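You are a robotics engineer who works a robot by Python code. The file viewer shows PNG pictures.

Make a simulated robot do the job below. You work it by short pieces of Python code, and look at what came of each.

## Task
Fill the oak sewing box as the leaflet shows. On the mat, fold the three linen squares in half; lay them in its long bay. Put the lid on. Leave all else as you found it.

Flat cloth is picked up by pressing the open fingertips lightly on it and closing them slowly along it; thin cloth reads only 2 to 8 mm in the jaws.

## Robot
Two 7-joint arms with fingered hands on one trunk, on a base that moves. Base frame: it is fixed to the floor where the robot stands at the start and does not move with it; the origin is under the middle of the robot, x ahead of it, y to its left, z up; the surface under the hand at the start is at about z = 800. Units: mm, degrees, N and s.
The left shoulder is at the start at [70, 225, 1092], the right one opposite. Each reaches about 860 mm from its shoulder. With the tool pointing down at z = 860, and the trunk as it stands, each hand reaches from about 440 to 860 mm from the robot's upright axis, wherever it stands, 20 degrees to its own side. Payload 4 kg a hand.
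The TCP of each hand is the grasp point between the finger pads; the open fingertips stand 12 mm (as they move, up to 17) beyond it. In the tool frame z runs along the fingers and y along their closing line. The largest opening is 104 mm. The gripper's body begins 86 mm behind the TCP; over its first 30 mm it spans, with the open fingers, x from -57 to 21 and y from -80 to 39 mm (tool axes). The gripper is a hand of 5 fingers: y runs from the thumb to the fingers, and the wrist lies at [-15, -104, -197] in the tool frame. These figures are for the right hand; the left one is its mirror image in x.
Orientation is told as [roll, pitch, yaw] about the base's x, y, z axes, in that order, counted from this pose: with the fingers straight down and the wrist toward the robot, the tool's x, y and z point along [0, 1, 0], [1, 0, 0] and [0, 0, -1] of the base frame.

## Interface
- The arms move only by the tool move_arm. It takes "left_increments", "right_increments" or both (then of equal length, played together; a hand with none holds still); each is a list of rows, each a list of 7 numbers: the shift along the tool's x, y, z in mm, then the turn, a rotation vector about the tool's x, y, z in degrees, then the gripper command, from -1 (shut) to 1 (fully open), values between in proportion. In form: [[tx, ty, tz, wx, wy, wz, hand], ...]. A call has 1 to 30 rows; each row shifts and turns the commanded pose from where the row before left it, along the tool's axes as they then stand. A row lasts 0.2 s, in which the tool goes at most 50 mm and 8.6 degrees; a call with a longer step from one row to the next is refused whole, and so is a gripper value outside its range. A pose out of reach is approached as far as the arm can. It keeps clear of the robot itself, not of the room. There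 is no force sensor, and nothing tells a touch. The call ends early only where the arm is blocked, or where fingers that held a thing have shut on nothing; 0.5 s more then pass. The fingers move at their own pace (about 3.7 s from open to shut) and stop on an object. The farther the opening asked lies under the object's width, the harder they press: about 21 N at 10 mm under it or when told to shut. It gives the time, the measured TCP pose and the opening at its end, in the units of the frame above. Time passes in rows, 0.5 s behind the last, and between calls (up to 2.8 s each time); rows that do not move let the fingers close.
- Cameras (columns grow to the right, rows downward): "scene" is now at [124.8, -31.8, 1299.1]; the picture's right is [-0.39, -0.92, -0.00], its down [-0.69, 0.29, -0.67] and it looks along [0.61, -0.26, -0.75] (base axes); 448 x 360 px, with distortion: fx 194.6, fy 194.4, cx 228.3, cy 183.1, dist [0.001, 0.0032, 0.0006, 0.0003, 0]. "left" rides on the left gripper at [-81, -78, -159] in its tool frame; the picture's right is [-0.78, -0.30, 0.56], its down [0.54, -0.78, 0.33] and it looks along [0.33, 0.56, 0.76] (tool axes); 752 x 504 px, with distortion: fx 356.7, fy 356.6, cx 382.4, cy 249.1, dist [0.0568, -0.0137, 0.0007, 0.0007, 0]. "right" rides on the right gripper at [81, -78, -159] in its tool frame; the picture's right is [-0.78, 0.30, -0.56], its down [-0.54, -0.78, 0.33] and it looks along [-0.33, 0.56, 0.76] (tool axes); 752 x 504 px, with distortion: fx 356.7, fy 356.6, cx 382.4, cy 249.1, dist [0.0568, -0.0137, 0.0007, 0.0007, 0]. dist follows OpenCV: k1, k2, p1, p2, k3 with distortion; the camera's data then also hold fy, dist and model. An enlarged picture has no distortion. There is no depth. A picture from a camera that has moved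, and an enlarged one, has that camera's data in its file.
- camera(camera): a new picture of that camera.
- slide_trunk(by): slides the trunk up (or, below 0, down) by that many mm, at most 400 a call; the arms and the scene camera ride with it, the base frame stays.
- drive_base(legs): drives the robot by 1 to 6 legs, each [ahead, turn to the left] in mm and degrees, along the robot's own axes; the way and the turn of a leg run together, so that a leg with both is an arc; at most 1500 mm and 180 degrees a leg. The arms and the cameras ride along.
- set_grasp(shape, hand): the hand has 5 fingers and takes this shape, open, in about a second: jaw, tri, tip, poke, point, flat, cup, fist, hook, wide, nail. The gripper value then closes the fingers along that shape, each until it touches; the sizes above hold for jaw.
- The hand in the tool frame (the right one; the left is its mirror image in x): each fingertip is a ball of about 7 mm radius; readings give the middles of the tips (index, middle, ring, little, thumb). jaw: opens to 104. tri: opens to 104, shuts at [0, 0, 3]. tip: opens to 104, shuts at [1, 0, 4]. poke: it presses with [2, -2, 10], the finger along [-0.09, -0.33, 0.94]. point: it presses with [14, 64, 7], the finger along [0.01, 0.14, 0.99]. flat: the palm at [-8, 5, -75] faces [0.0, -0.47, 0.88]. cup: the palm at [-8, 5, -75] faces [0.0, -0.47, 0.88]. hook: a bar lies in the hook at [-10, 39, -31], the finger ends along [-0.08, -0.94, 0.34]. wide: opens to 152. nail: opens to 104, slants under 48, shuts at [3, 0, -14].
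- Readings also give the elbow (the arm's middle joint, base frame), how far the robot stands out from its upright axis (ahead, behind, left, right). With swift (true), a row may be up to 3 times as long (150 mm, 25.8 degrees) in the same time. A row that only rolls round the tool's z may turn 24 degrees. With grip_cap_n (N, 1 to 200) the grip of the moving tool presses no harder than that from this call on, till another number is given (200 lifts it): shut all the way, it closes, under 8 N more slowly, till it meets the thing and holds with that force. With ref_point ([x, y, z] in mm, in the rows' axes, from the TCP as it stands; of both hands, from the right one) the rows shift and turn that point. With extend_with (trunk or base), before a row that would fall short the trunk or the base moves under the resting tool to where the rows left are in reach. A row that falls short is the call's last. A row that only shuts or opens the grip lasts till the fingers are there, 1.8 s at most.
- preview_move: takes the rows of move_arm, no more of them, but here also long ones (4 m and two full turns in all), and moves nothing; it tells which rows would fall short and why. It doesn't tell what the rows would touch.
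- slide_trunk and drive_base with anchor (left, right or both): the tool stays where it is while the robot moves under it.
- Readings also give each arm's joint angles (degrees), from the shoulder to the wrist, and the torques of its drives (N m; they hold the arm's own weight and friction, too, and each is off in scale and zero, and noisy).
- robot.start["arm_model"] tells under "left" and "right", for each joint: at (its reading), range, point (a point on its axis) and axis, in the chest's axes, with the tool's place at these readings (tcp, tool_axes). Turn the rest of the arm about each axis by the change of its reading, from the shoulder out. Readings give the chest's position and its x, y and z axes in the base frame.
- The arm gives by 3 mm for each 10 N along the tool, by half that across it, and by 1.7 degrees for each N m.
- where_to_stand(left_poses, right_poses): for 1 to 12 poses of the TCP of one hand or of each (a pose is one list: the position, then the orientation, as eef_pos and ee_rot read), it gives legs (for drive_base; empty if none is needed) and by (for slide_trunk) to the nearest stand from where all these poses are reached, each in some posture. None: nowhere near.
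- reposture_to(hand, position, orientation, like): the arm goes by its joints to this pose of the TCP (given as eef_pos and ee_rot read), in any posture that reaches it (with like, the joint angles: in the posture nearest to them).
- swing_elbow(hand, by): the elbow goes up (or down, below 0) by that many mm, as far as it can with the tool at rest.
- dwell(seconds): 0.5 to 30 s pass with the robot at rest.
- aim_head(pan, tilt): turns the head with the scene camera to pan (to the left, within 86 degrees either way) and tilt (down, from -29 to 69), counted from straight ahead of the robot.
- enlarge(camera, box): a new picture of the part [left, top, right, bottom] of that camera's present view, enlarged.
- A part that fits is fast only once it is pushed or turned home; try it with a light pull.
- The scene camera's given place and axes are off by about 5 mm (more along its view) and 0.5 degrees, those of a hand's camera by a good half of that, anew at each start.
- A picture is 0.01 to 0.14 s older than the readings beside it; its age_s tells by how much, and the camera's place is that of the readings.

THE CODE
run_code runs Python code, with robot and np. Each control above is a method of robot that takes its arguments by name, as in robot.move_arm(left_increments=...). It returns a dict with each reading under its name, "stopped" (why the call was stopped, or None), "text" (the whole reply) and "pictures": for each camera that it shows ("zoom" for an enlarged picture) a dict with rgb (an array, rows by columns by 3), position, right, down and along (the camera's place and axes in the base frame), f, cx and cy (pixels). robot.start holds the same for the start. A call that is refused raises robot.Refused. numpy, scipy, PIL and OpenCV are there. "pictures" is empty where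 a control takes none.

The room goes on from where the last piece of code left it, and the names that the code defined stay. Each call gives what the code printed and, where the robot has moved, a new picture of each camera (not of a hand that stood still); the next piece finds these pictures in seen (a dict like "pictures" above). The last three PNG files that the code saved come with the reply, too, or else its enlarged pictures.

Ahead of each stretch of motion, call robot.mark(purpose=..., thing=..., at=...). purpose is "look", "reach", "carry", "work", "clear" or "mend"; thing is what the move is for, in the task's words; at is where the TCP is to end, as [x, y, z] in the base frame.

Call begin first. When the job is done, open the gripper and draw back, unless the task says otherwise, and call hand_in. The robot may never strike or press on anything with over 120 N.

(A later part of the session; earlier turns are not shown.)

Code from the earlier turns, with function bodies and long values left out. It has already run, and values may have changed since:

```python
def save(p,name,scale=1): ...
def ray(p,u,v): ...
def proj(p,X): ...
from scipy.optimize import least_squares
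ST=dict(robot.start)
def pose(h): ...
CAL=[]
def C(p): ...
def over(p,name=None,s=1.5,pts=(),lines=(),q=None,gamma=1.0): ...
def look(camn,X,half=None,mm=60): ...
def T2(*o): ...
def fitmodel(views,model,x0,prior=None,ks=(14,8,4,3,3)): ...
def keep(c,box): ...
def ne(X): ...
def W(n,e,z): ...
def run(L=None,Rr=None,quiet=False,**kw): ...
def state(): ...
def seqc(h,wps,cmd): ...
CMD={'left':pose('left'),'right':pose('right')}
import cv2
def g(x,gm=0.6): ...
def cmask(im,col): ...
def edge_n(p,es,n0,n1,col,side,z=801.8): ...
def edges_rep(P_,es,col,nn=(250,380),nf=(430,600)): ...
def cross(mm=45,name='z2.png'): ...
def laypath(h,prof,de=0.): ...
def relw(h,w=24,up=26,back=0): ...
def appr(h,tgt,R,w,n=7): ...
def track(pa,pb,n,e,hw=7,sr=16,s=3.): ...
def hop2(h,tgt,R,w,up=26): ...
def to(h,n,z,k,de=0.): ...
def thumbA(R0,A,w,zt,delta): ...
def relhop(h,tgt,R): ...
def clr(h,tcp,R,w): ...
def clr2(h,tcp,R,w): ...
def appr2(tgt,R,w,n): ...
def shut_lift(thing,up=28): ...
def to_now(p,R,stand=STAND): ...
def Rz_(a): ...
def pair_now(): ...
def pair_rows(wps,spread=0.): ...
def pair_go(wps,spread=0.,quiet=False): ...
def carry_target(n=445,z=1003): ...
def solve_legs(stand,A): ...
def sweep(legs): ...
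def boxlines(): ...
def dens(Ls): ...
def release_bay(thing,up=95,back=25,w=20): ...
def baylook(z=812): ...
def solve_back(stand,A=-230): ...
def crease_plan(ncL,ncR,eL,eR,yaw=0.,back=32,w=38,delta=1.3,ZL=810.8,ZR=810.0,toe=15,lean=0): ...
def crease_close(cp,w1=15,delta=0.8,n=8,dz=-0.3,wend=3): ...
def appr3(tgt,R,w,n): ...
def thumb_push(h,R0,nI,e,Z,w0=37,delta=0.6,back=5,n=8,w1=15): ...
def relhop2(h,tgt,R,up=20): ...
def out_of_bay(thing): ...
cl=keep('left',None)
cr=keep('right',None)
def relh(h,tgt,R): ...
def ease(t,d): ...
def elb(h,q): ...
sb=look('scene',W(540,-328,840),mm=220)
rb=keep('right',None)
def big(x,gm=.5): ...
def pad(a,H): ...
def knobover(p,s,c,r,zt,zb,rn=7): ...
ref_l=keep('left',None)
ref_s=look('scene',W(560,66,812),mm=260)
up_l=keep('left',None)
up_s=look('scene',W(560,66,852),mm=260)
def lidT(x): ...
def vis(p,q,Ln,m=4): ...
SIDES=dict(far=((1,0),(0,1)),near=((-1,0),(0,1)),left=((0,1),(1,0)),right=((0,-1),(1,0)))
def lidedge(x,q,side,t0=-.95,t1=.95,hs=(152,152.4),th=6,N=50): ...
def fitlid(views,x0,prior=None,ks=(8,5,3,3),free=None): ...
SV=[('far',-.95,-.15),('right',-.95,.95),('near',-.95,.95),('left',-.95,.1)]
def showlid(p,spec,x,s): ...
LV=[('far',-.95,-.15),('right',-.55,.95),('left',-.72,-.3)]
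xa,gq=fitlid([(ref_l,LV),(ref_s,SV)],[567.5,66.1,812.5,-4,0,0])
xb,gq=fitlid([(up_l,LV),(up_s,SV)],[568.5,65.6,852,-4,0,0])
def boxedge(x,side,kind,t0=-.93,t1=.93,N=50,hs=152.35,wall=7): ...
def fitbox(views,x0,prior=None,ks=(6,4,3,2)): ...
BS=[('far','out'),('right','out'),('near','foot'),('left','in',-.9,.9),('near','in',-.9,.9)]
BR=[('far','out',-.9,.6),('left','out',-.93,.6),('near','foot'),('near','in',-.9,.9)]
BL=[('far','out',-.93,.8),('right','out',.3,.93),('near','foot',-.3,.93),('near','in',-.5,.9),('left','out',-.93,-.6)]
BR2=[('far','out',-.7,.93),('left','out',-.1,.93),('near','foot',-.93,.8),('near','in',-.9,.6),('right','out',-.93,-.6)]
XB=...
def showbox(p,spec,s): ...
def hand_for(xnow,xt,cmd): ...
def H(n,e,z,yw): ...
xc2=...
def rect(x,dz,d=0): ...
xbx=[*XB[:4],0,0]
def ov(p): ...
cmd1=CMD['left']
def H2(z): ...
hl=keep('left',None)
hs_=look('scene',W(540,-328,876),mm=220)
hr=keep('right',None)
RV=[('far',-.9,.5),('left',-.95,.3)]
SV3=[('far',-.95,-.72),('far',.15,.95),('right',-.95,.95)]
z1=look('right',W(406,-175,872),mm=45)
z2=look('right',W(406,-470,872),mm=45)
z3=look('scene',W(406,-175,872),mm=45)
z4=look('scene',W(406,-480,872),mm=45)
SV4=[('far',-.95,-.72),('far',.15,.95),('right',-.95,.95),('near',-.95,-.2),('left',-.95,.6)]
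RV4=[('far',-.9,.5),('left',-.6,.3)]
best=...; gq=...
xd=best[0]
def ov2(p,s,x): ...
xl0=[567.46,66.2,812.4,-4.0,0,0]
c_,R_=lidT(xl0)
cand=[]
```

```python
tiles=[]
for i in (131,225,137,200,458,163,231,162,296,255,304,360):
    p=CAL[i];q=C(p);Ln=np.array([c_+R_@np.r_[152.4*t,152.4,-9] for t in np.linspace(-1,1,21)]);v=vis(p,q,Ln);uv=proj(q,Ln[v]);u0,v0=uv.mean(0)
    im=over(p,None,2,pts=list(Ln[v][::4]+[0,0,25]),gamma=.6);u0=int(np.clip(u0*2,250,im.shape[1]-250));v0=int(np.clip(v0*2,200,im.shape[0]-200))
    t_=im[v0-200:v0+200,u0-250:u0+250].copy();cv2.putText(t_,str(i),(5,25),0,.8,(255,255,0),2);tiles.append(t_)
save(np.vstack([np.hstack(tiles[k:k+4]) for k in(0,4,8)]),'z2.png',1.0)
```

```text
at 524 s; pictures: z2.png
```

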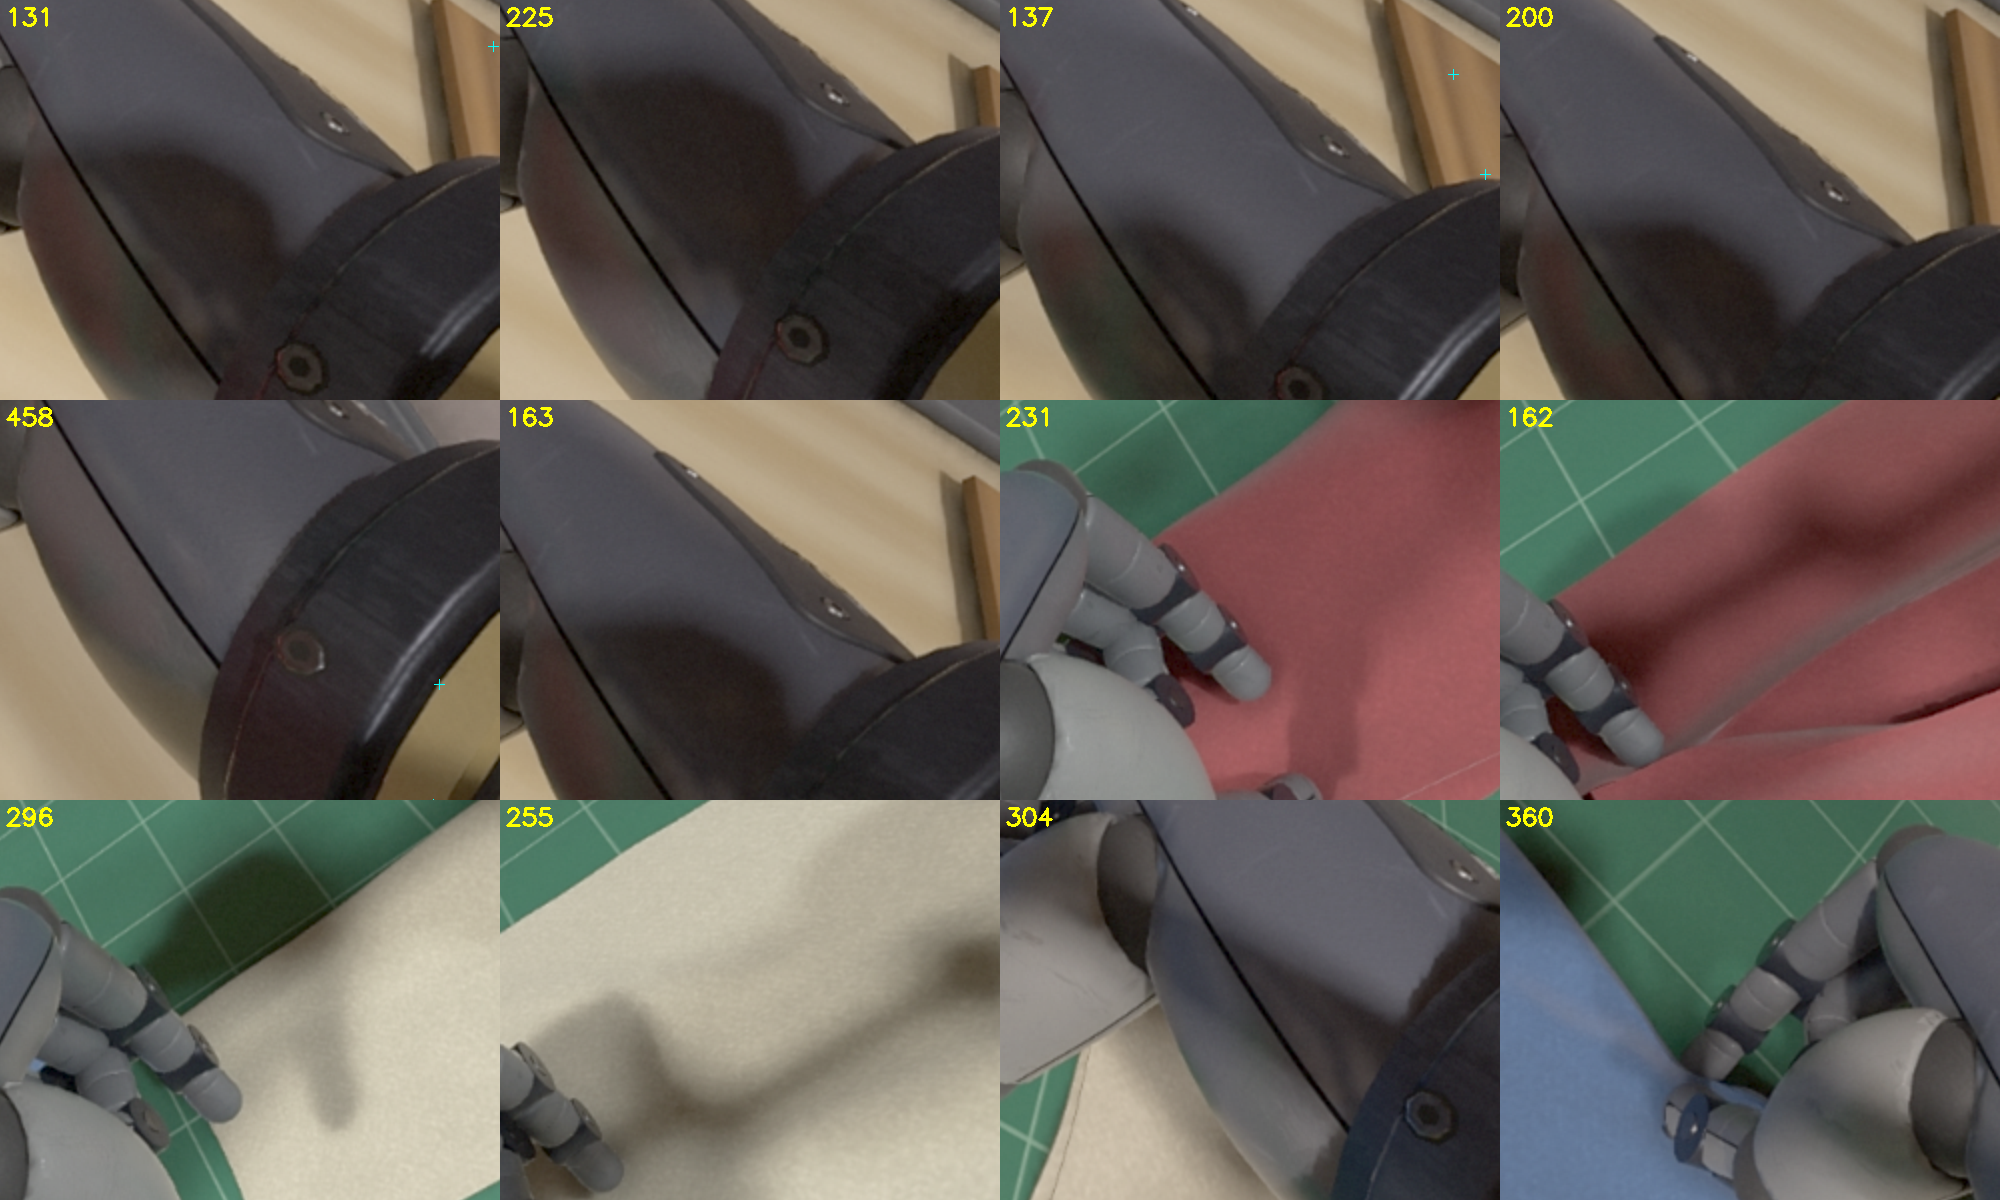

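```python
def boxedge2(x,side,kind,t0=-.93,t1=.93,N=50):
    c=W(x[0],x[1],x[2]);R=Rz_(9.7+x[3]);a,b=map(np.array,SIDES[side]);hs=np.array([x[5],x[6]]);d=hs-(x[4] if kind=='in' else 0)
    z={'out':-.3,'in':-.3,'foot':800.3-x[2]}[kind]
    return np.array([c+R@np.r_[a*d+b*t*hs,z] for t in np.linspace(t0,t1,N)])
def fitbox2(views,x0,prior=None,ks=(4,3,2)):
    V=[(p,C(p)) for p,_ in views];sp={id(q):s for (p,q),(_,s) in zip(V,views)}
    return fitmodel(V,lambda x,q,xr:[boxedge2(x,*s) for s in sp[id(q)]],x0,prior,ks)
for nm,V in(('all',[(sb,BS),(rb,BR),(cl,BL),(cr,BR2)]),('hands',[(rb,BR),(cl,BL),(cr,BR2)]),('s+rb',[(sb,BS),(rb,BR)])):
    print('box',nm,*fitbox2(V,[*XB,152.35,152.35]))
for nm,V,x0_ in(('table',[(ref_l,LV),(ref_s,SV)],xa),('lifted',[(up_l,LV),(up_s,SV)],xb),('now',[(hl,LV),(hs_,SV4),(hr,RV4)],xd)):
    print('lid',nm,*fitlid(V,[*x0_,152.35,152.35,6.3],prior=lambda x:[(x[8]-6.3)*3],ks=(3,2)))
z1=look('right',W(406,-440,872),mm=30);z2=look('scene',W(450,-178,872),mm=30)
save(np.hstack([pad(big(z1,.35),604),pad(big(z2,.35),604)]),'z2.png',1.2)
```

```text
box all [ 558.36 -327.41  869.91    0.07    7.83  152.31  152.67] 0.9966139954853274
box hands [ 557.67 -327.52  871.03    0.1     7.53  151.53  152.09] 0.9754601226993865
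box s+rb [ 559.64 -327.28  868.27    0.02    9.09  153.62  153.83] 0.9954545454545455
lid table [567.42  66.28 812.36  -4.    -0.04  -0.14 152.22 152.35   6.31] 1.0
lid lifted [569.07  64.92 851.81  -3.74   0.09   0.16 152.05 151.94   6.3 ] 0.9929824561403509
lid now [ 557.77 -328.18  882.68    3.81   -0.08    0.06  152.25  152.24    6.23] 0.9703196347031964
at 524 s; pictures: z2.png
```

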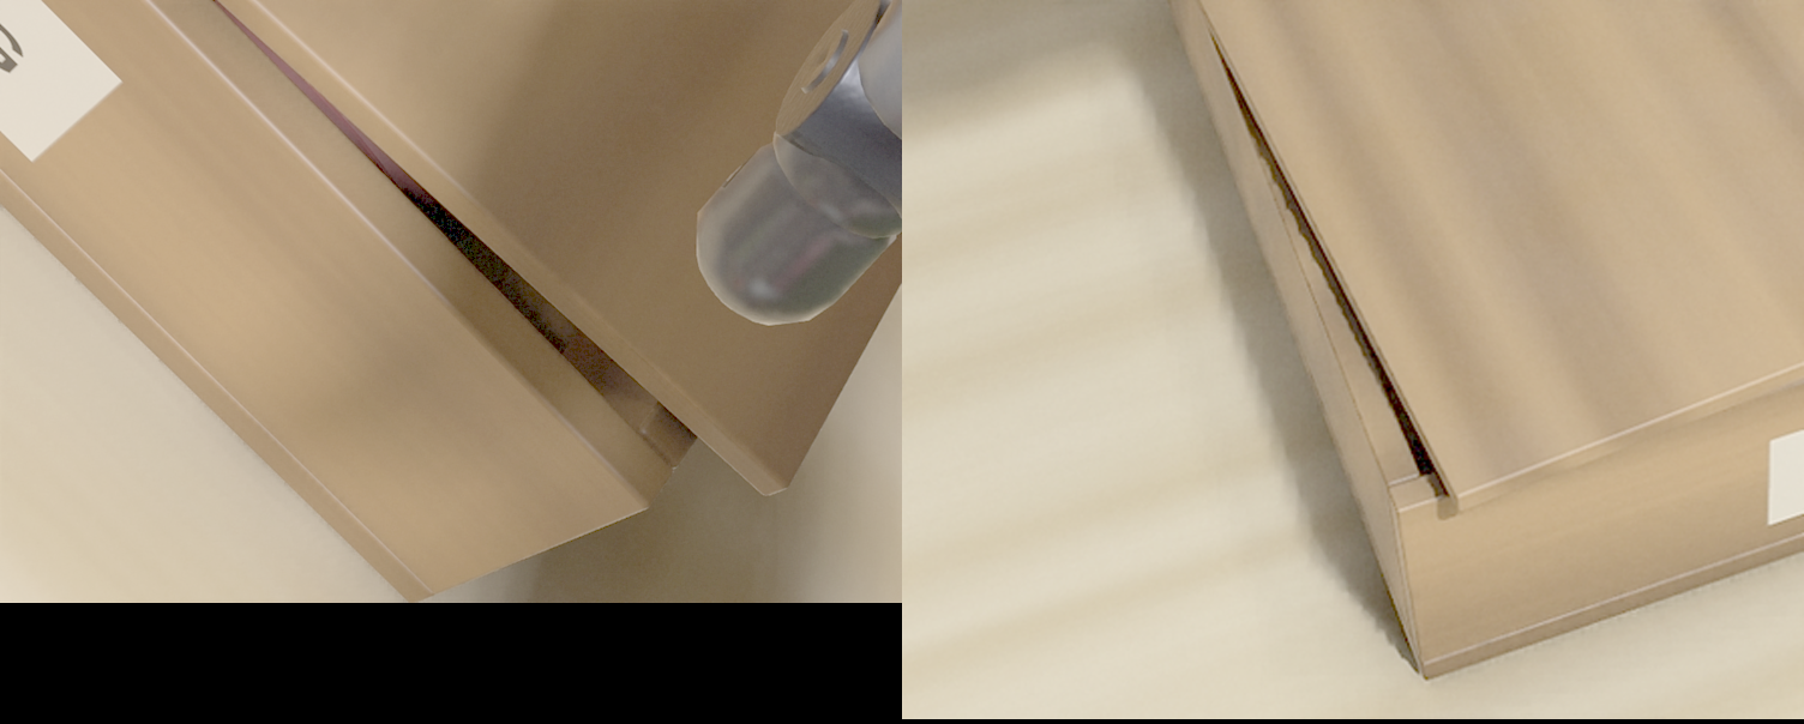

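```python
robot.mark(purpose="mend", thing="lid", at=H2(886)[0].tolist())
r=run(seqc('left',[(*H2(886),4)],CMD['left']),None);state();print(ST['left_joint torques'],ne(pose('left')[0]),ne(CMD['left'][0]),ST['left_fingertips'])
def measure(x0,near=True):
    global hl,hs_,hr
    hl=keep('left',None);hs_=look('scene',W(540,-328,880),mm=220);hr=keep('right',None);best=None
    sv=[('far',-.95,-.72),('far',.15,.95),('right',-.95,.95)];rv=[('far',-.9,.5),('left',-.95,.3)]
    for dy in(0,1,2,3,-1):
        x,gq=fitlid([(hl,LV),(hs_,sv),(hr,rv)],[*x0[:3],x0[3]+dy,*x0[4:]],ks=(8,5,3,2))
        if best is None or gq>best[1]+.003: best=(x,gq)
    print('lid',best[0],best[1]);return best[0]
def corners(x,name='z2.png',lines=True):
    Z=[look('right',W(406,-175,875),mm=35),look('right',W(406,-470,875),mm=35),look('scene',W(406,-175,875),mm=45),look('scene',W(406,-480,875),mm=45)]
    o=[pad(over(p,None,752/p['rgb'].shape[1],lines=dens([rect(x,0),rect(xbx,0)]) if lines else (),gamma=.55),604) for p in Z]
    save(np.vstack([np.hstack([o[0][:504],o[1][:504]]),np.hstack(o[2:])]),name,1.1);return Z
xe=measure([558.4,-327.4,885.5,0,0,0]);Z=corners(xe)
```

```text
t 525.8 stopped=None
 left [602.2, -228.3, 910.4] [-0.2, -0.3, -16.4] w=25.1 q=[89.8, 14.3, -86.8, 80.7, 55.6, -76.4, 66.3] elbow=[428.0, 117.0, 1091.0]
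 right [392.9, -381.2, 999.9] [0.3, -0.1, 24.6] w=48.6 q=[92.0, 66.1, -71.3, 120.9, 89.8, -71.8, 19.3] elbow=[76.0, -629.0, 1103.0]
 base [-22.4, -71.6, -13.0] chest [-20.7, -73.4, 1091.0]
left tips [[569.3, -342.8, 906.3], [539.3, -317.9, 908.0]] w 25.1 tq [21.24, -0.6, 8.32, -1.82]
right tips [[353.7, -433.1, 996.4], [290.8, -451.0, 996.8]] w 48.6 tq [11.15, -0.32, 4.45, -0.89]
[21.24, -0.6, 8.32, -1.82, -1.03, 0.18, 0.08] [ 555.12 -326.5   910.4 ] [ 555.09 -326.85  910.8 ] [[-8.4, 19.9, 4.2], [9.1, 21.2, 3.6], [24.9, -3.6, -66.0], [36.6, -5.9, -70.5], [0.8, -18.0, 2.3]]
lid [ 558.58 -326.81  886.37   -2.72   -0.18    0.55] 0.9873015873015873
at 526 s; pictures: scene, left, z2.png
```

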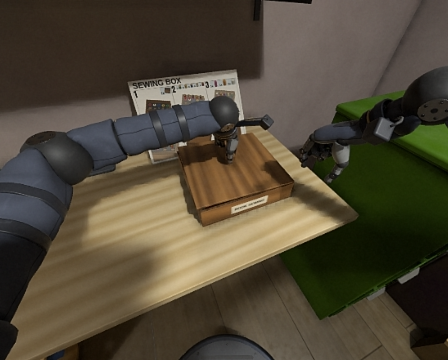

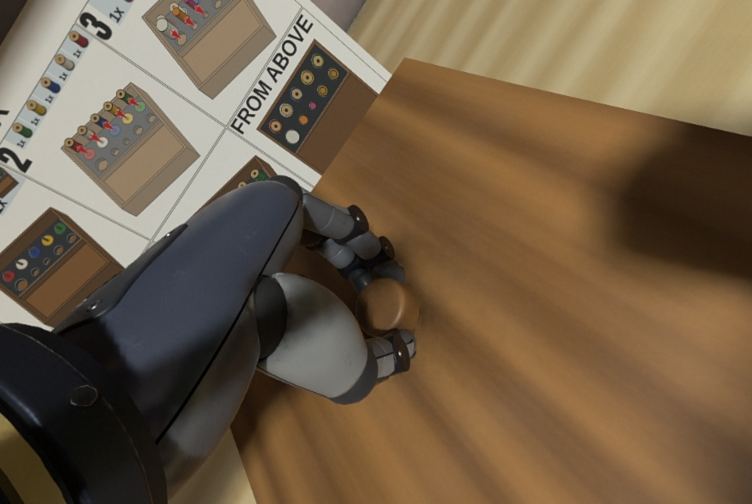

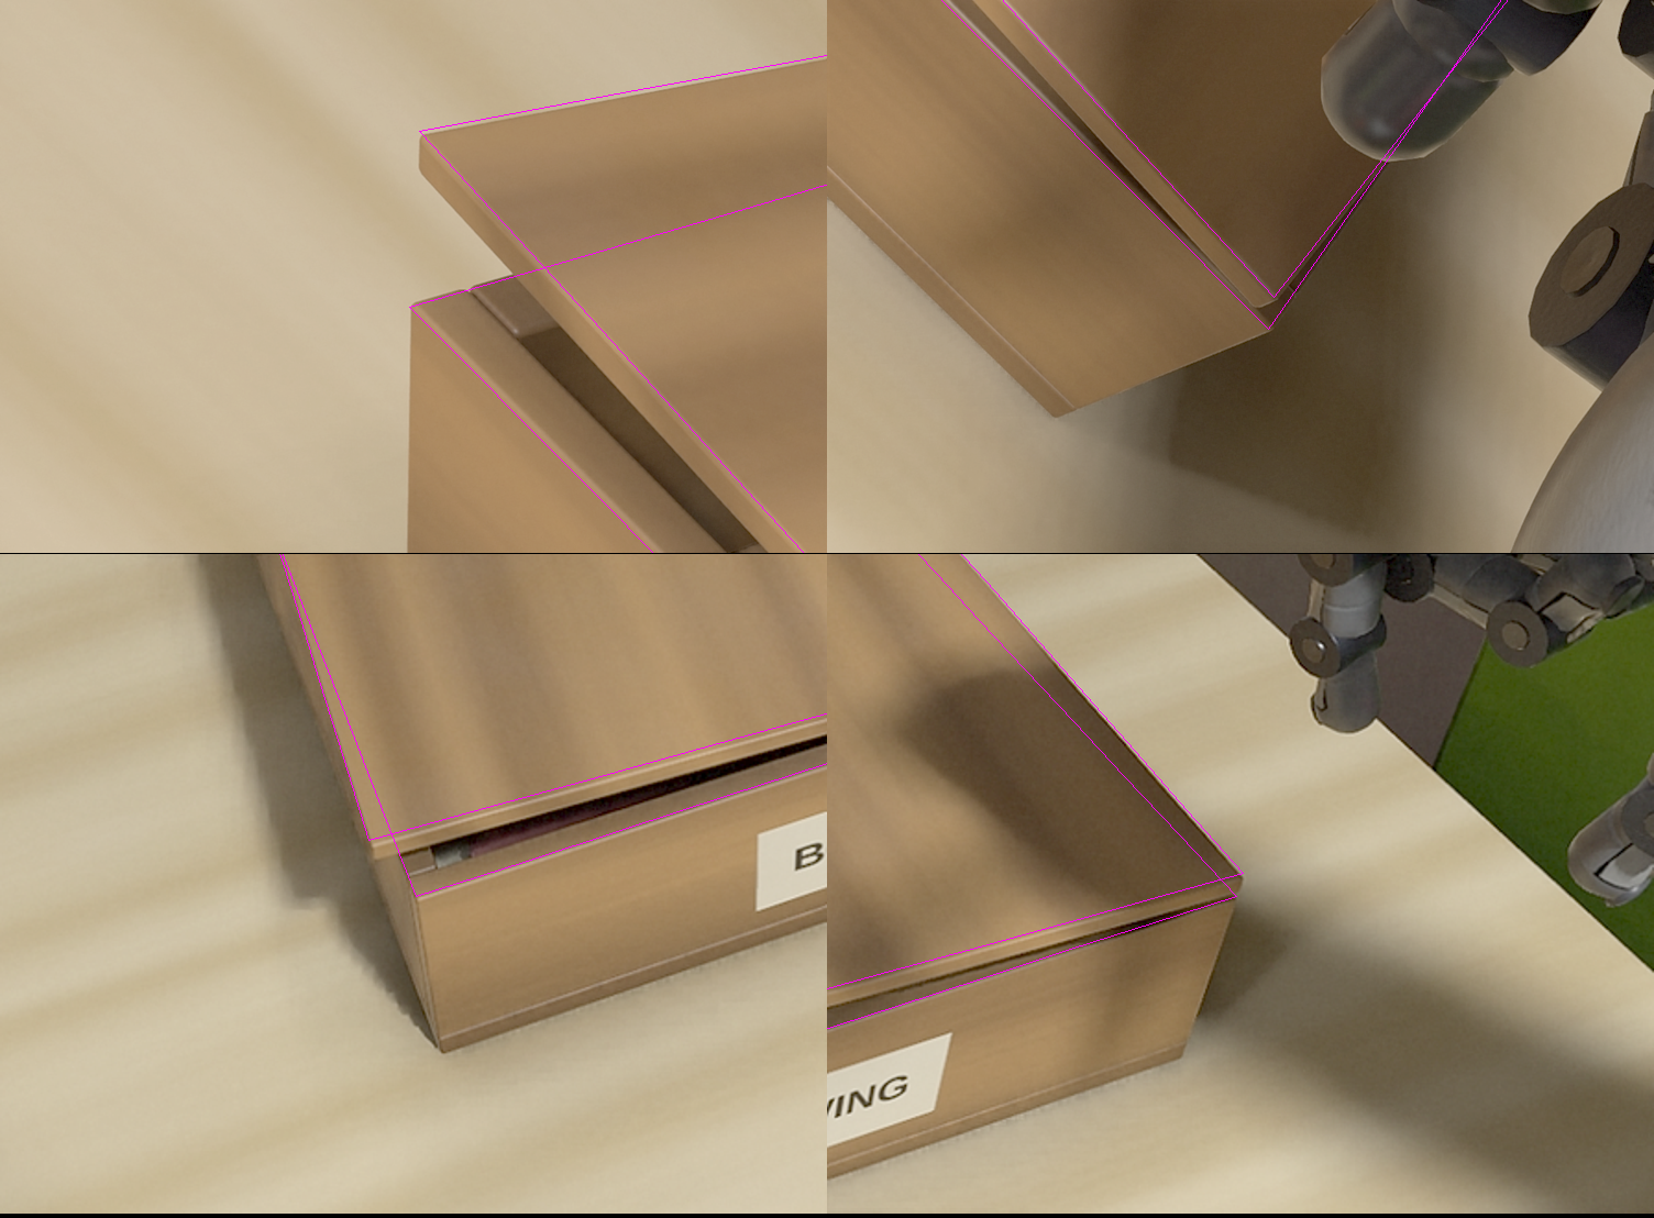

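```python
cmd2=CMD['left']
def H3(dn,de,z,t,yw=.05): return hand_for(xe,[558.4+dn,-327.4+de,z,yw,-t,-t],cmd2)
robot.mark(purpose="mend", thing="lid", at=H3(3,-3,884,1.13)[0].tolist())
r=run(seqc('left',[(*H3(2,-2,888,.4,-.6),2),(*H3(3,-3,888,.9),1),(*H3(3,-3,884,1.13),3)],CMD['left']),None);state();print(ST['left_joint torques'],ne(pose('left')[0]),ne(CMD['left'][0]),ST['left_fingertips'])
xf=measure([561.4,-330.4,884,0,-1.13,-1.13]);Z=corners(xf)
def plugz(x):
    c,R=lidT(x);return {k:ne(c+R@[a*143.8,b*143.8,-12.3]).round(1) for k,(a,b) in dict(fl=(1,1),fr=(1,-1),nr=(-1,-1),nl=(-1,1)).items()}
print(plugz(xf),'opening n',558.36-144.4,558.36+144.4,'e',-327.4-144.6,-327.4+144.6)
```

```text
t 527.2 stopped=None
 left [604.4, -231.7, 908.8] [-0.1, -2.0, -13.4] w=24.0 q=[89.6, 13.3, -87.4, 80.7, 52.8, -77.6, 70.4] elbow=[428.0, 112.0, 1090.0]
 right [392.8, -381.1, 999.8] [0.3, -0.1, 24.6] w=48.6 q=[91.9, 66.0, -71.3, 120.9, 89.8, -71.8, 19.3] elbow=[76.0, -629.0, 1103.0]
 base [-22.4, -71.6, -13.0] chest [-20.7, -73.3, 1091.0]
left tips [[571.8, -345.8, 905.3], [540.5, -323.2, 905.0]] w 24.0 tq [20.39, -0.93, 7.86, -1.72]
right tips [[353.6, -432.9, 996.3], [290.7, -450.9, 996.7]] w 48.6 tq [11.23, -0.09, 4.21, -0.85]
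[20.39, -0.93, 7.86, -1.72, -1.15, 0.28, 0.04] [ 556.72 -330.22  908.8 ] [ 557.2  -330.2   908.31] [[-8.4, 19.9, 4.2], [9.1, 21.2, 3.6], [24.9, -3.6, -66.0], [36.6, -5.9, -70.5], [0.1, -17.8, 3.2]]
lid [ 562.87 -330.33  884.61    1.24   -1.41   -1.17] 0.9819277108433735
{'fl': array([ 703.8, -183.8,  871.7]), 'fr': array([ 709.9, -471.2,  878.8]), 'nr': array([ 422.4, -477.5,  872.9]), 'nl': array([ 416.3, -190. ,  865.8])} opening n 413.96000000000004 702.76 e -472.0 -182.79999999999998
at 527 s; pictures: scene, left, z2.png
```

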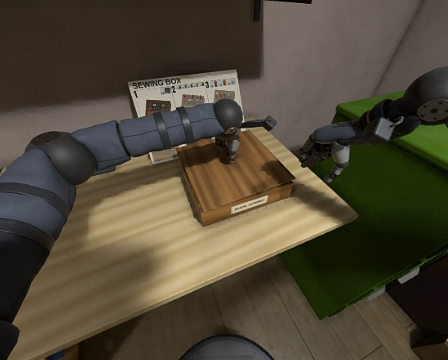

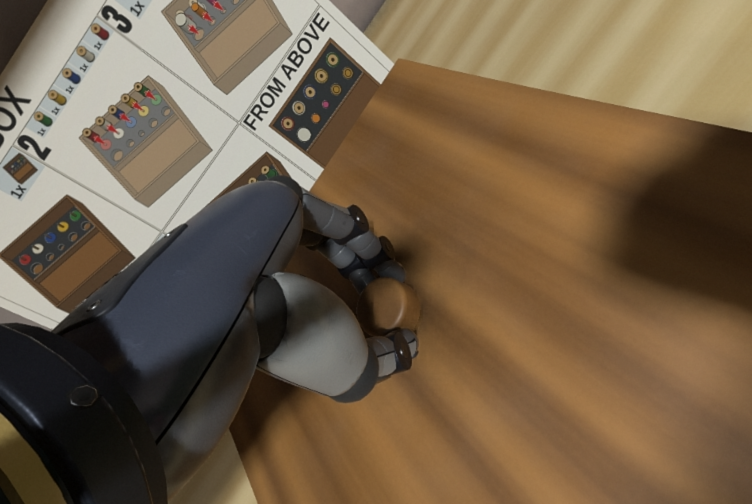

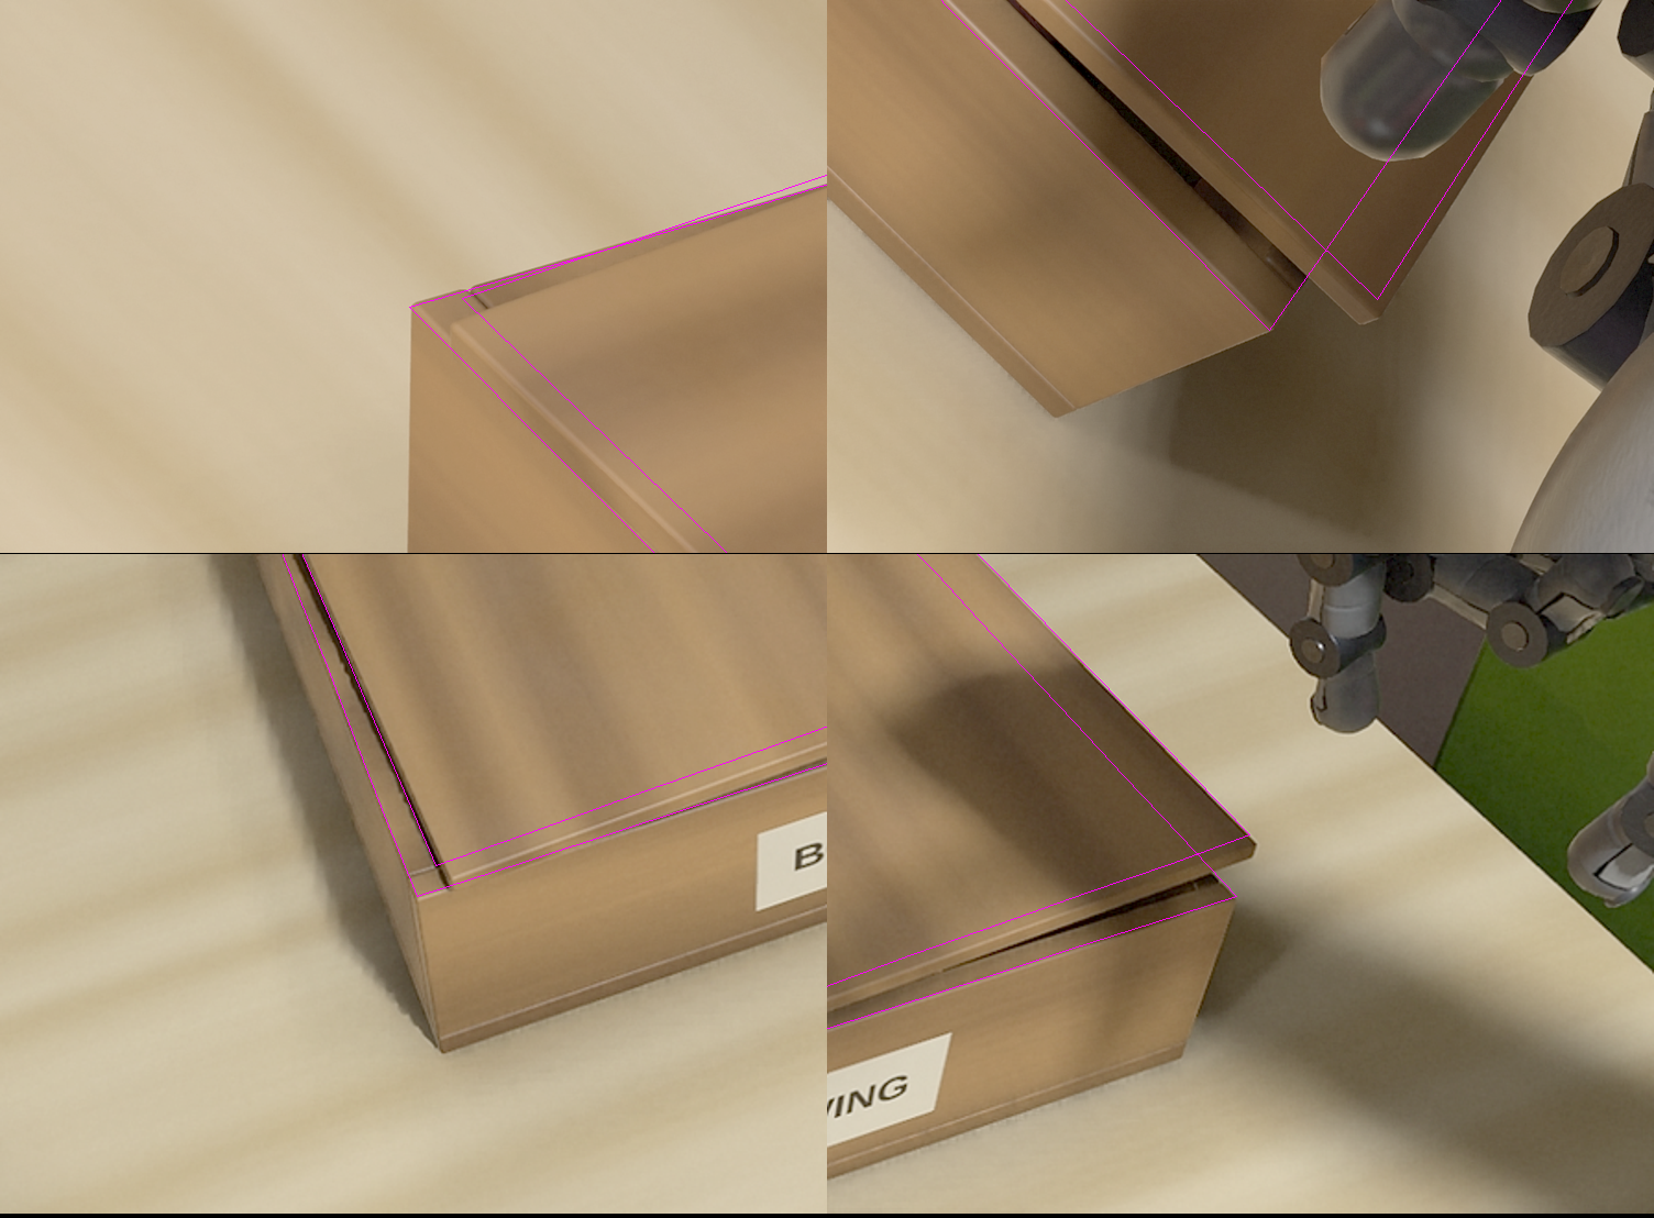

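```python
s1=1.1;s2=1.1*752/448
nl,res=T2((Z[0],s1,451,326),(Z[2],s2,451,878-554));print('nl',ne(nl),res)
nr,res=T2((Z[1],s1,1379-827,316),(Z[3],s2,1256-827,843-554));print('nr',ne(nr),res)
F=[look('left',W(712,-478,888),mm=30),look('scene',W(712,-478,888),mm=45),look('right',W(712,-478,888),mm=35),look('scene',W(708,-176,882),mm=45)]
o=[pad(over(p,None,752/p['rgb'].shape[1],lines=dens([rect(xbx,0)]),gamma=.55),604) for p in F]
save(np.vstack([np.hstack(o[:2]),np.hstack(o[2:])]),'z3.png',1.0)
```

```text
nl [ 403.64 -183.7   876.83] [0.3, 0.3]
nr [ 414.19 -489.02  881.31] [0.4, 0.4]
at 527 s; pictures: z3.png
```

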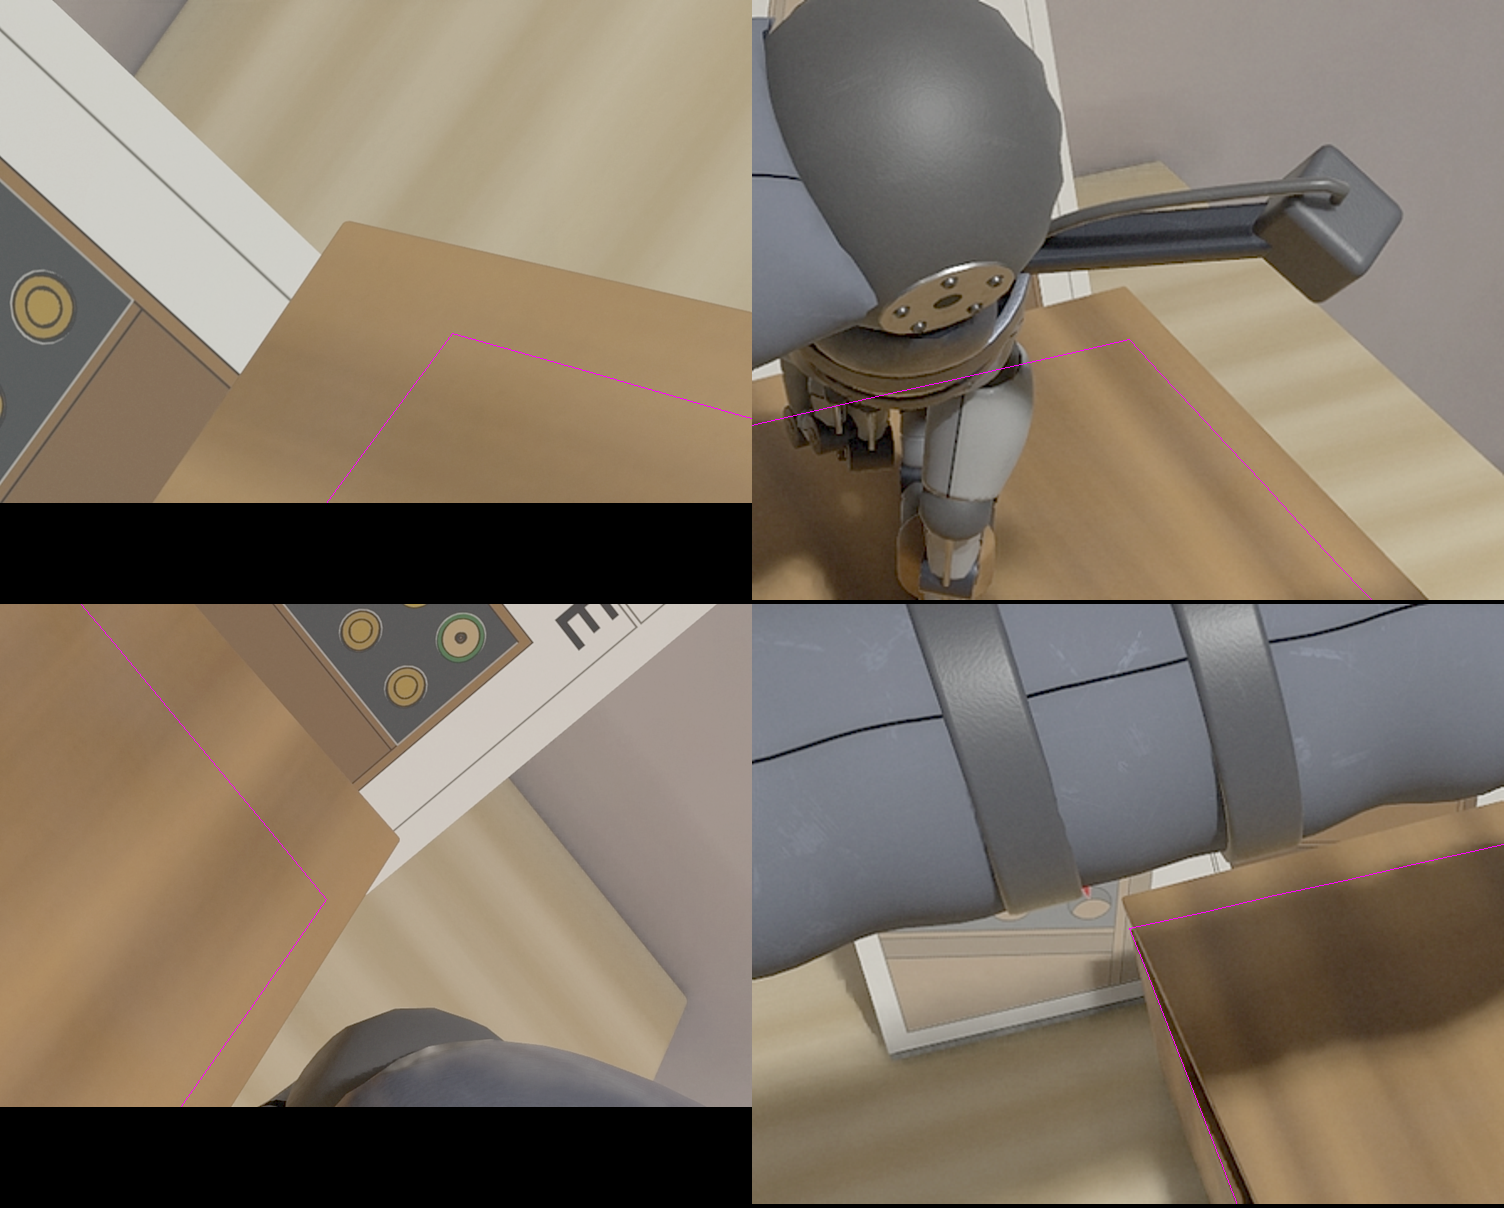

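```python
s3=752/448
fr,res=T2((F[0],1,346,220),(F[1],s3,1126-752,286),(F[2],1,401,839-604));print('fr',ne(fr),res)
def fitcorners(obs,x0):
    def f(x):
        c,R=lidT(x);r=[]
        for k,p,s,u,v in obs:
            a,b=dict(fl=(1,1),fr=(1,-1),nr=(-1,-1),nl=(-1,1))[k];X=c+R@[a*152.3,b*152.3,0]
            o,d=ray(C(p),(u+.5)/s-.5,(v+.5)/s-.5);w=X-o;r+=list(w-d*(w@d))
        return r
    s=least_squares(f,x0);print('rms',np.sqrt(np.mean(s.fun**2)*3));return s.x
obs=[('nl',Z[0],s1,451,326),('nl',Z[2],s2,451,878-554),('nr',Z[1],s1,1379-827,316),('nr',Z[3],s2,1256-827,843-554),('fr',F[0],1,346,220),('fr',F[1],s3,1126-752,286),('fr',F[2],1,401,839-604),('fl',F[3],s3,1122-752,898-604)]
xg=fitcorners(obs,xf);print(xg);print(plugz(xg));print([ne(v).round(1) for v in rect(xg,-6.3)[:4]])
```

```text
fr [ 716.01 -478.61  892.51] [0.5, 0.0, 0.5]
rms 0.43613470413183
[ 560.51 -331.28  884.22    1.72   -1.2    -1.67]
{'fl': array([ 700.3, -183.5,  873.1]), 'fr': array([ 708.8, -470.9,  879.1]), 'nr': array([ 421.4, -479.6,  870.8]), 'nl': array([ 413. , -192.1,  864.7])}
[array([ 708.4, -174.6,  879.2]), array([ 717.4, -479.1,  885.6]), array([ 413. , -488.2,  876.7]), array([ 404. , -183.7,  870.3])]
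at 527 s; pictures: none, as the robot has not moved
```

```python
cmd3=CMD['left']
def H4(n,e,z,yw,a,b): return hand_for(xg,[n,e,z,yw,a,b],cmd3)
t1=H4(555.9,-325.0,884.0,.4,-1.2,-1.25)
robot.mark(purpose="mend", thing="lid", at=t1[0].tolist())
r=run(seqc('left',[(*H4(559,-329.5,884.3,1.0,-1.2,-1.35),2),(*t1,4)],CMD['left']),None);state();print(ST['left_joint torques'],ne(pose('left')[0]),ne(CMD['left'][0]),ST['left_fingertips'])
def cornerpics(name='z2.png',x=None):
    Z=[look('right',W(406,-175,875),mm=35),look('right',W(406,-470,875),mm=35),look('scene',W(406,-175,875),mm=45),look('scene',W(406,-480,875),mm=45),look('left',W(712,-478,884),mm=30),look('scene',W(708,-176,882),mm=45)]
    o=[pad(over(p,None,752/p['rgb'].shape[1],lines=dens([rect(x,0)]) if x is not None else (),gamma=.55),604) for p in Z]
    save(np.vstack([np.hstack([o[0][:504],o[1][:504]]),np.hstack(o[2:4])]),name,1.0);save(np.hstack(o[4:]),'z3.png',1.0);return Z
Z=cornerpics()
```

```text
t 528.7 stopped=None
 left [599.8, -226.3, 908.2] [-0.6, -2.0, -14.8] w=24.3 q=[89.3, 15.1, -87.0, 83.2, 53.0, -77.0, 69.8] elbow=[428.0, 122.0, 1088.0]
 right [392.9, -381.2, 999.7] [0.3, -0.1, 24.6] w=48.6 q=[91.9, 66.1, -71.3, 120.9, 89.8, -71.8, 19.3] elbow=[76.0, -629.0, 1103.0]
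 base [-22.3, -71.6, -13.0] chest [-20.6, -73.5, 1091.0]
left tips [[567.8, -340.9, 904.4], [536.0, -316.6, 905.7]] w 24.3 tq [20.33, -0.77, 8.2, -1.35]
right tips [[353.7, -433.1, 996.2], [290.8, -451.0, 996.6]] w 48.6 tq [11.37, -0.46, 4.06, -0.98]
[20.33, -0.77, 8.2, -1.35, -0.87, -0.08, 0.07] [ 553.1  -324.12  908.2 ] [ 552.79 -323.84  908.11] [[-9.1, 20.2, 4.6], [9.1, 21.2, 3.6], [24.9, -3.6, -66.0], [36.6, -5.9, -70.5], [-0.2, -18.8, 1.8]]
at 529 s; pictures: scene, left, z2.png, z3.png
```

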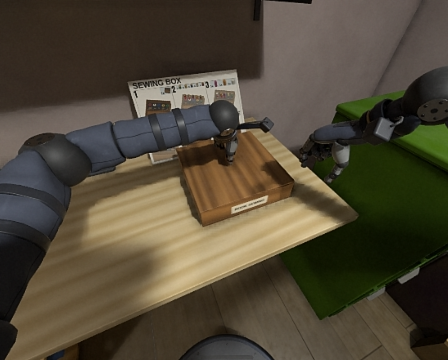

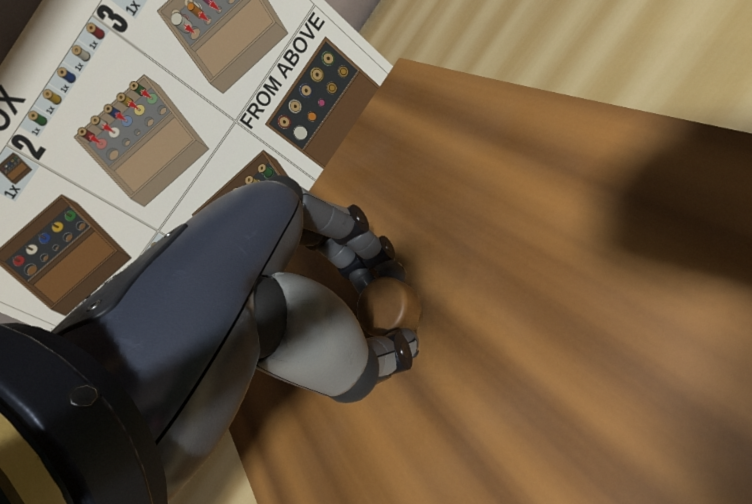

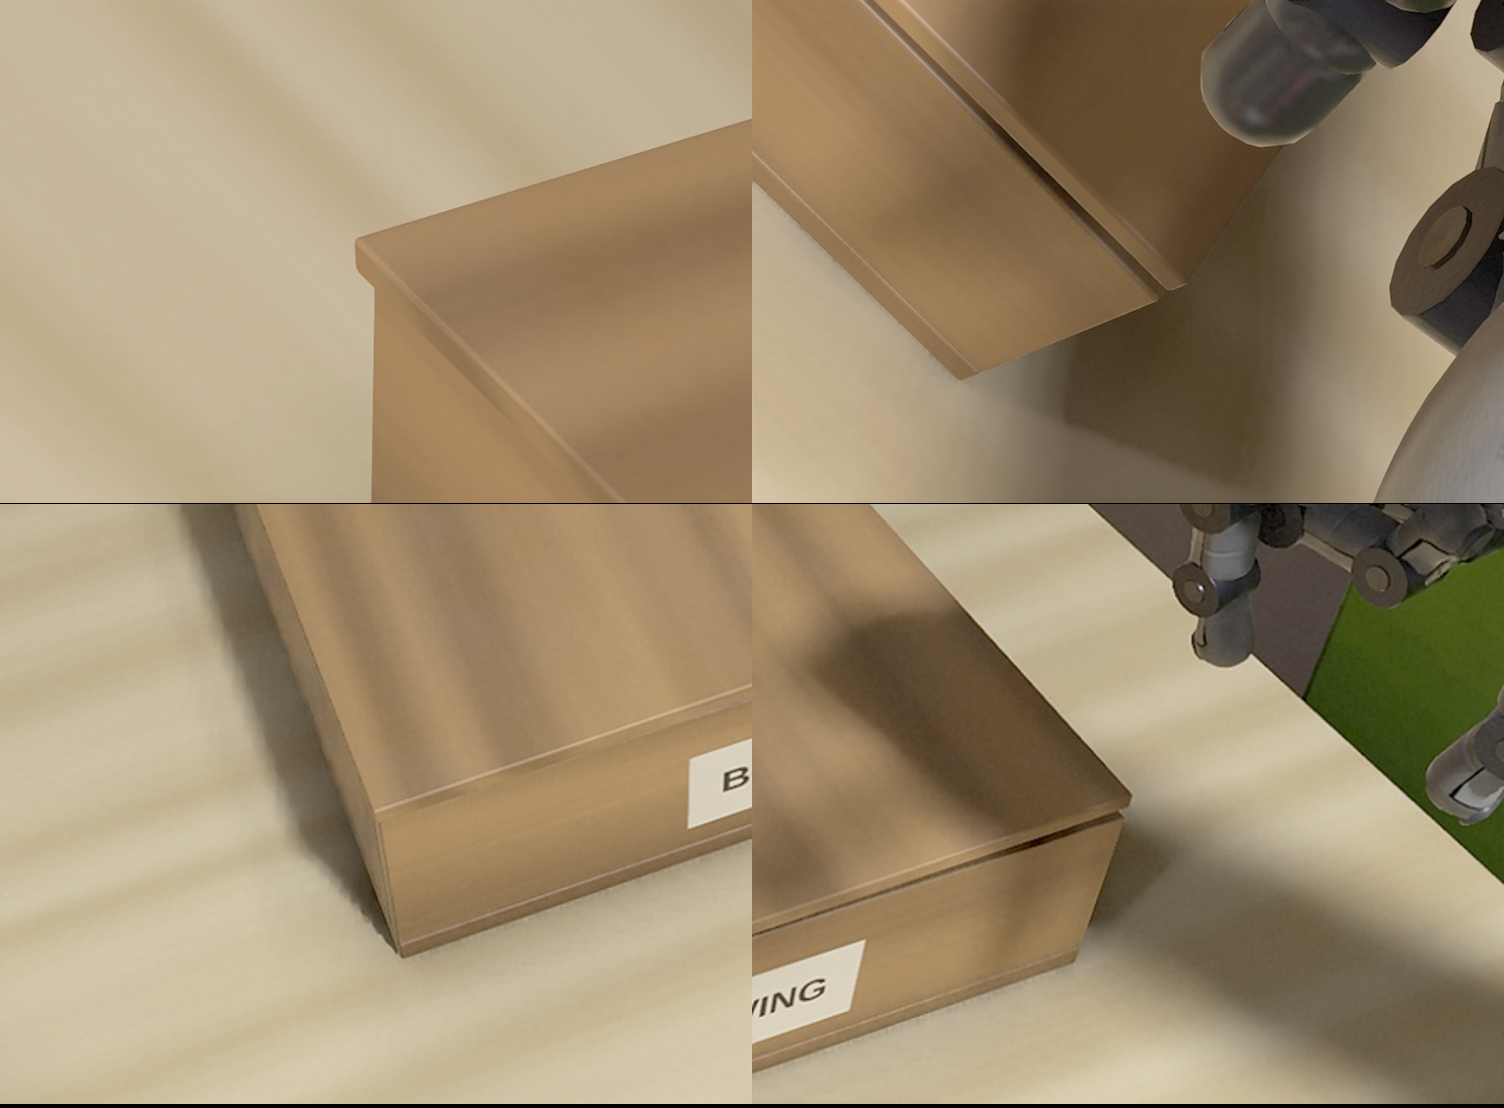

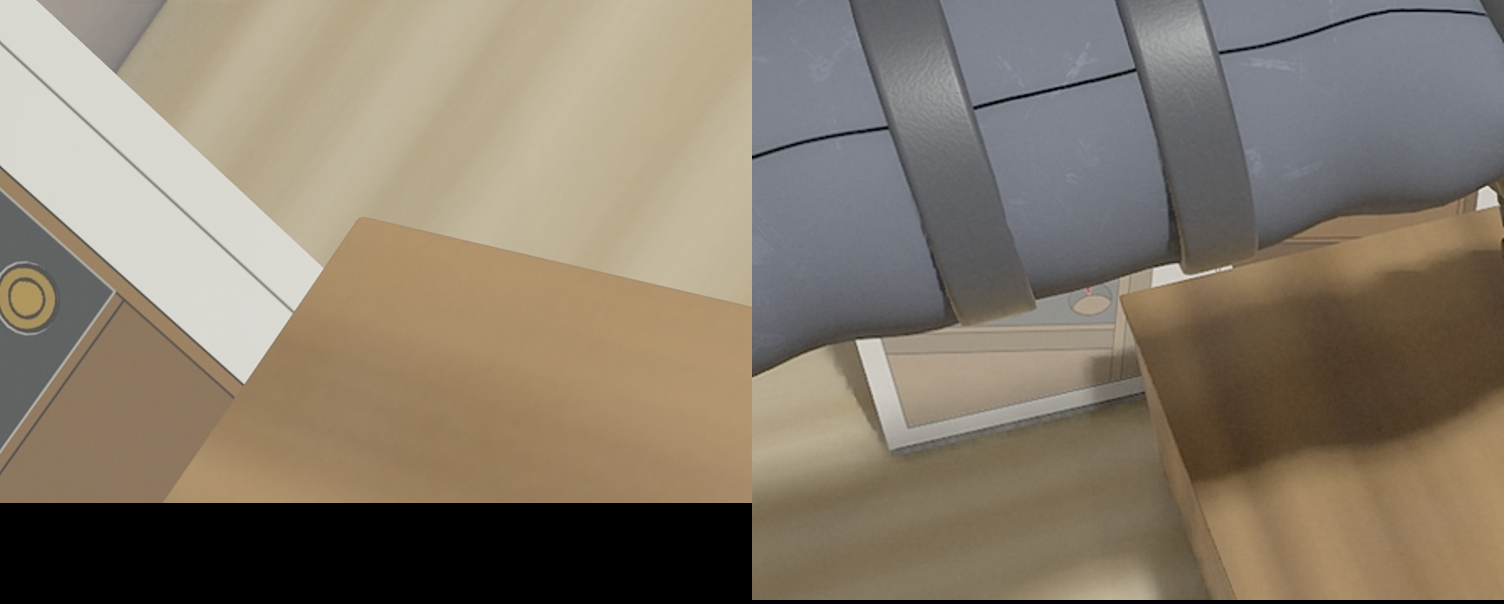

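```python
obs=[('nl',Z[0],1,356,238),('nl',Z[2],s3,374,812-504),('nr',Z[1],1,1187-752,284),('nr',Z[3],s3,1132-752,796-504),('fr',Z[4],1,360,216),('fl',Z[5],s3,1120-752,296)]
xh=fitcorners(obs,xg);print(xh);print(plugz(xh));print([ne(v).round(1) for v in rect(xh,-6.3)[:4]])
print('box corner',ne(T2((Z[1],1,1160-752,299),(Z[3],s3,1122-752,816-504))[0]))
```

```text
rms 0.6685050263913375
[ 556.66 -325.85  883.25    0.13   -1.13   -1.69]
{'fl': array([ 700.5, -182. ,  872.4]), 'fr': array([ 701. , -469.5,  878. ]), 'nr': array([ 413.5, -470.2,  869.6]), 'nl': array([ 413.1, -182.6,  863.9])}
[array([ 708.9, -173.3,  878.4]), array([ 709.4, -478. ,  884.4]), array([ 404.8, -478.6,  875.5]), array([ 404.3, -174. ,  869.5])]
box corner [ 408.66 -481.66  867.24]
at 529 s; pictures: none, as the robot has not moved
```

```python
cmd4=CMD['left']
def H5(n,e,z): return hand_for(xh,[n,e,z,.05,0,0],cmd4)
robot.mark(purpose="carry", thing="lid", at=H5(557.8,-326.9,874)[0].tolist())
r=run(seqc('left',[(*H5(556.9,-326.1,876.6),5),(*H5(558.2,-327.2,874.2),2)],CMD['left']),None);state();print(ST['left_joint torques'],ne(pose('left')[0]),ne(CMD['left'][0]),ST['left_fingertips'])
Z=cornerpics()
```

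```text
t 530.2 stopped=None
 left [600.9, -227.1, 900.5] [-0.2, 0.1, -15.1] w=24.3 q=[88.7, 14.1, -86.9, 80.6, 54.6, -76.9, 67.7] elbow=[428.0, 116.0, 1085.0]
 right [392.6, -380.9, 1000.0] [0.2, -0.1, 24.6] w=48.6 q=[91.9, 66.0, -71.3, 120.9, 89.8, -71.8, 19.3] elbow=[76.0, -629.0, 1103.0]
 base [-22.4, -71.6, -13.0] chest [-21.0, -73.2, 1091.0]
left tips [[568.6, -341.8, 895.9], [536.9, -317.4, 898.7]] w 24.3 tq [19.21, -1.85, 7.46, -2.44]
right tips [[353.5, -432.7, 996.5], [290.6, -450.7, 996.9]] w 48.6 tq [11.21, -0.09, 4.29, -0.87]
[19.21, -1.85, 7.46, -2.44, -0.93, 0.33, 0.08] [ 554.05 -325.1   900.5 ] [ 555.06 -325.68  899.2 ] [[-9.1, 20.2, 4.6], [9.1, 21.2, 3.6], [24.9, -3.6, -66.0], [36.6, -5.9, -70.5], [-0.2, -18.8, 1.8]]
at 530 s; pictures: scene, left, z2.png, z3.png
```

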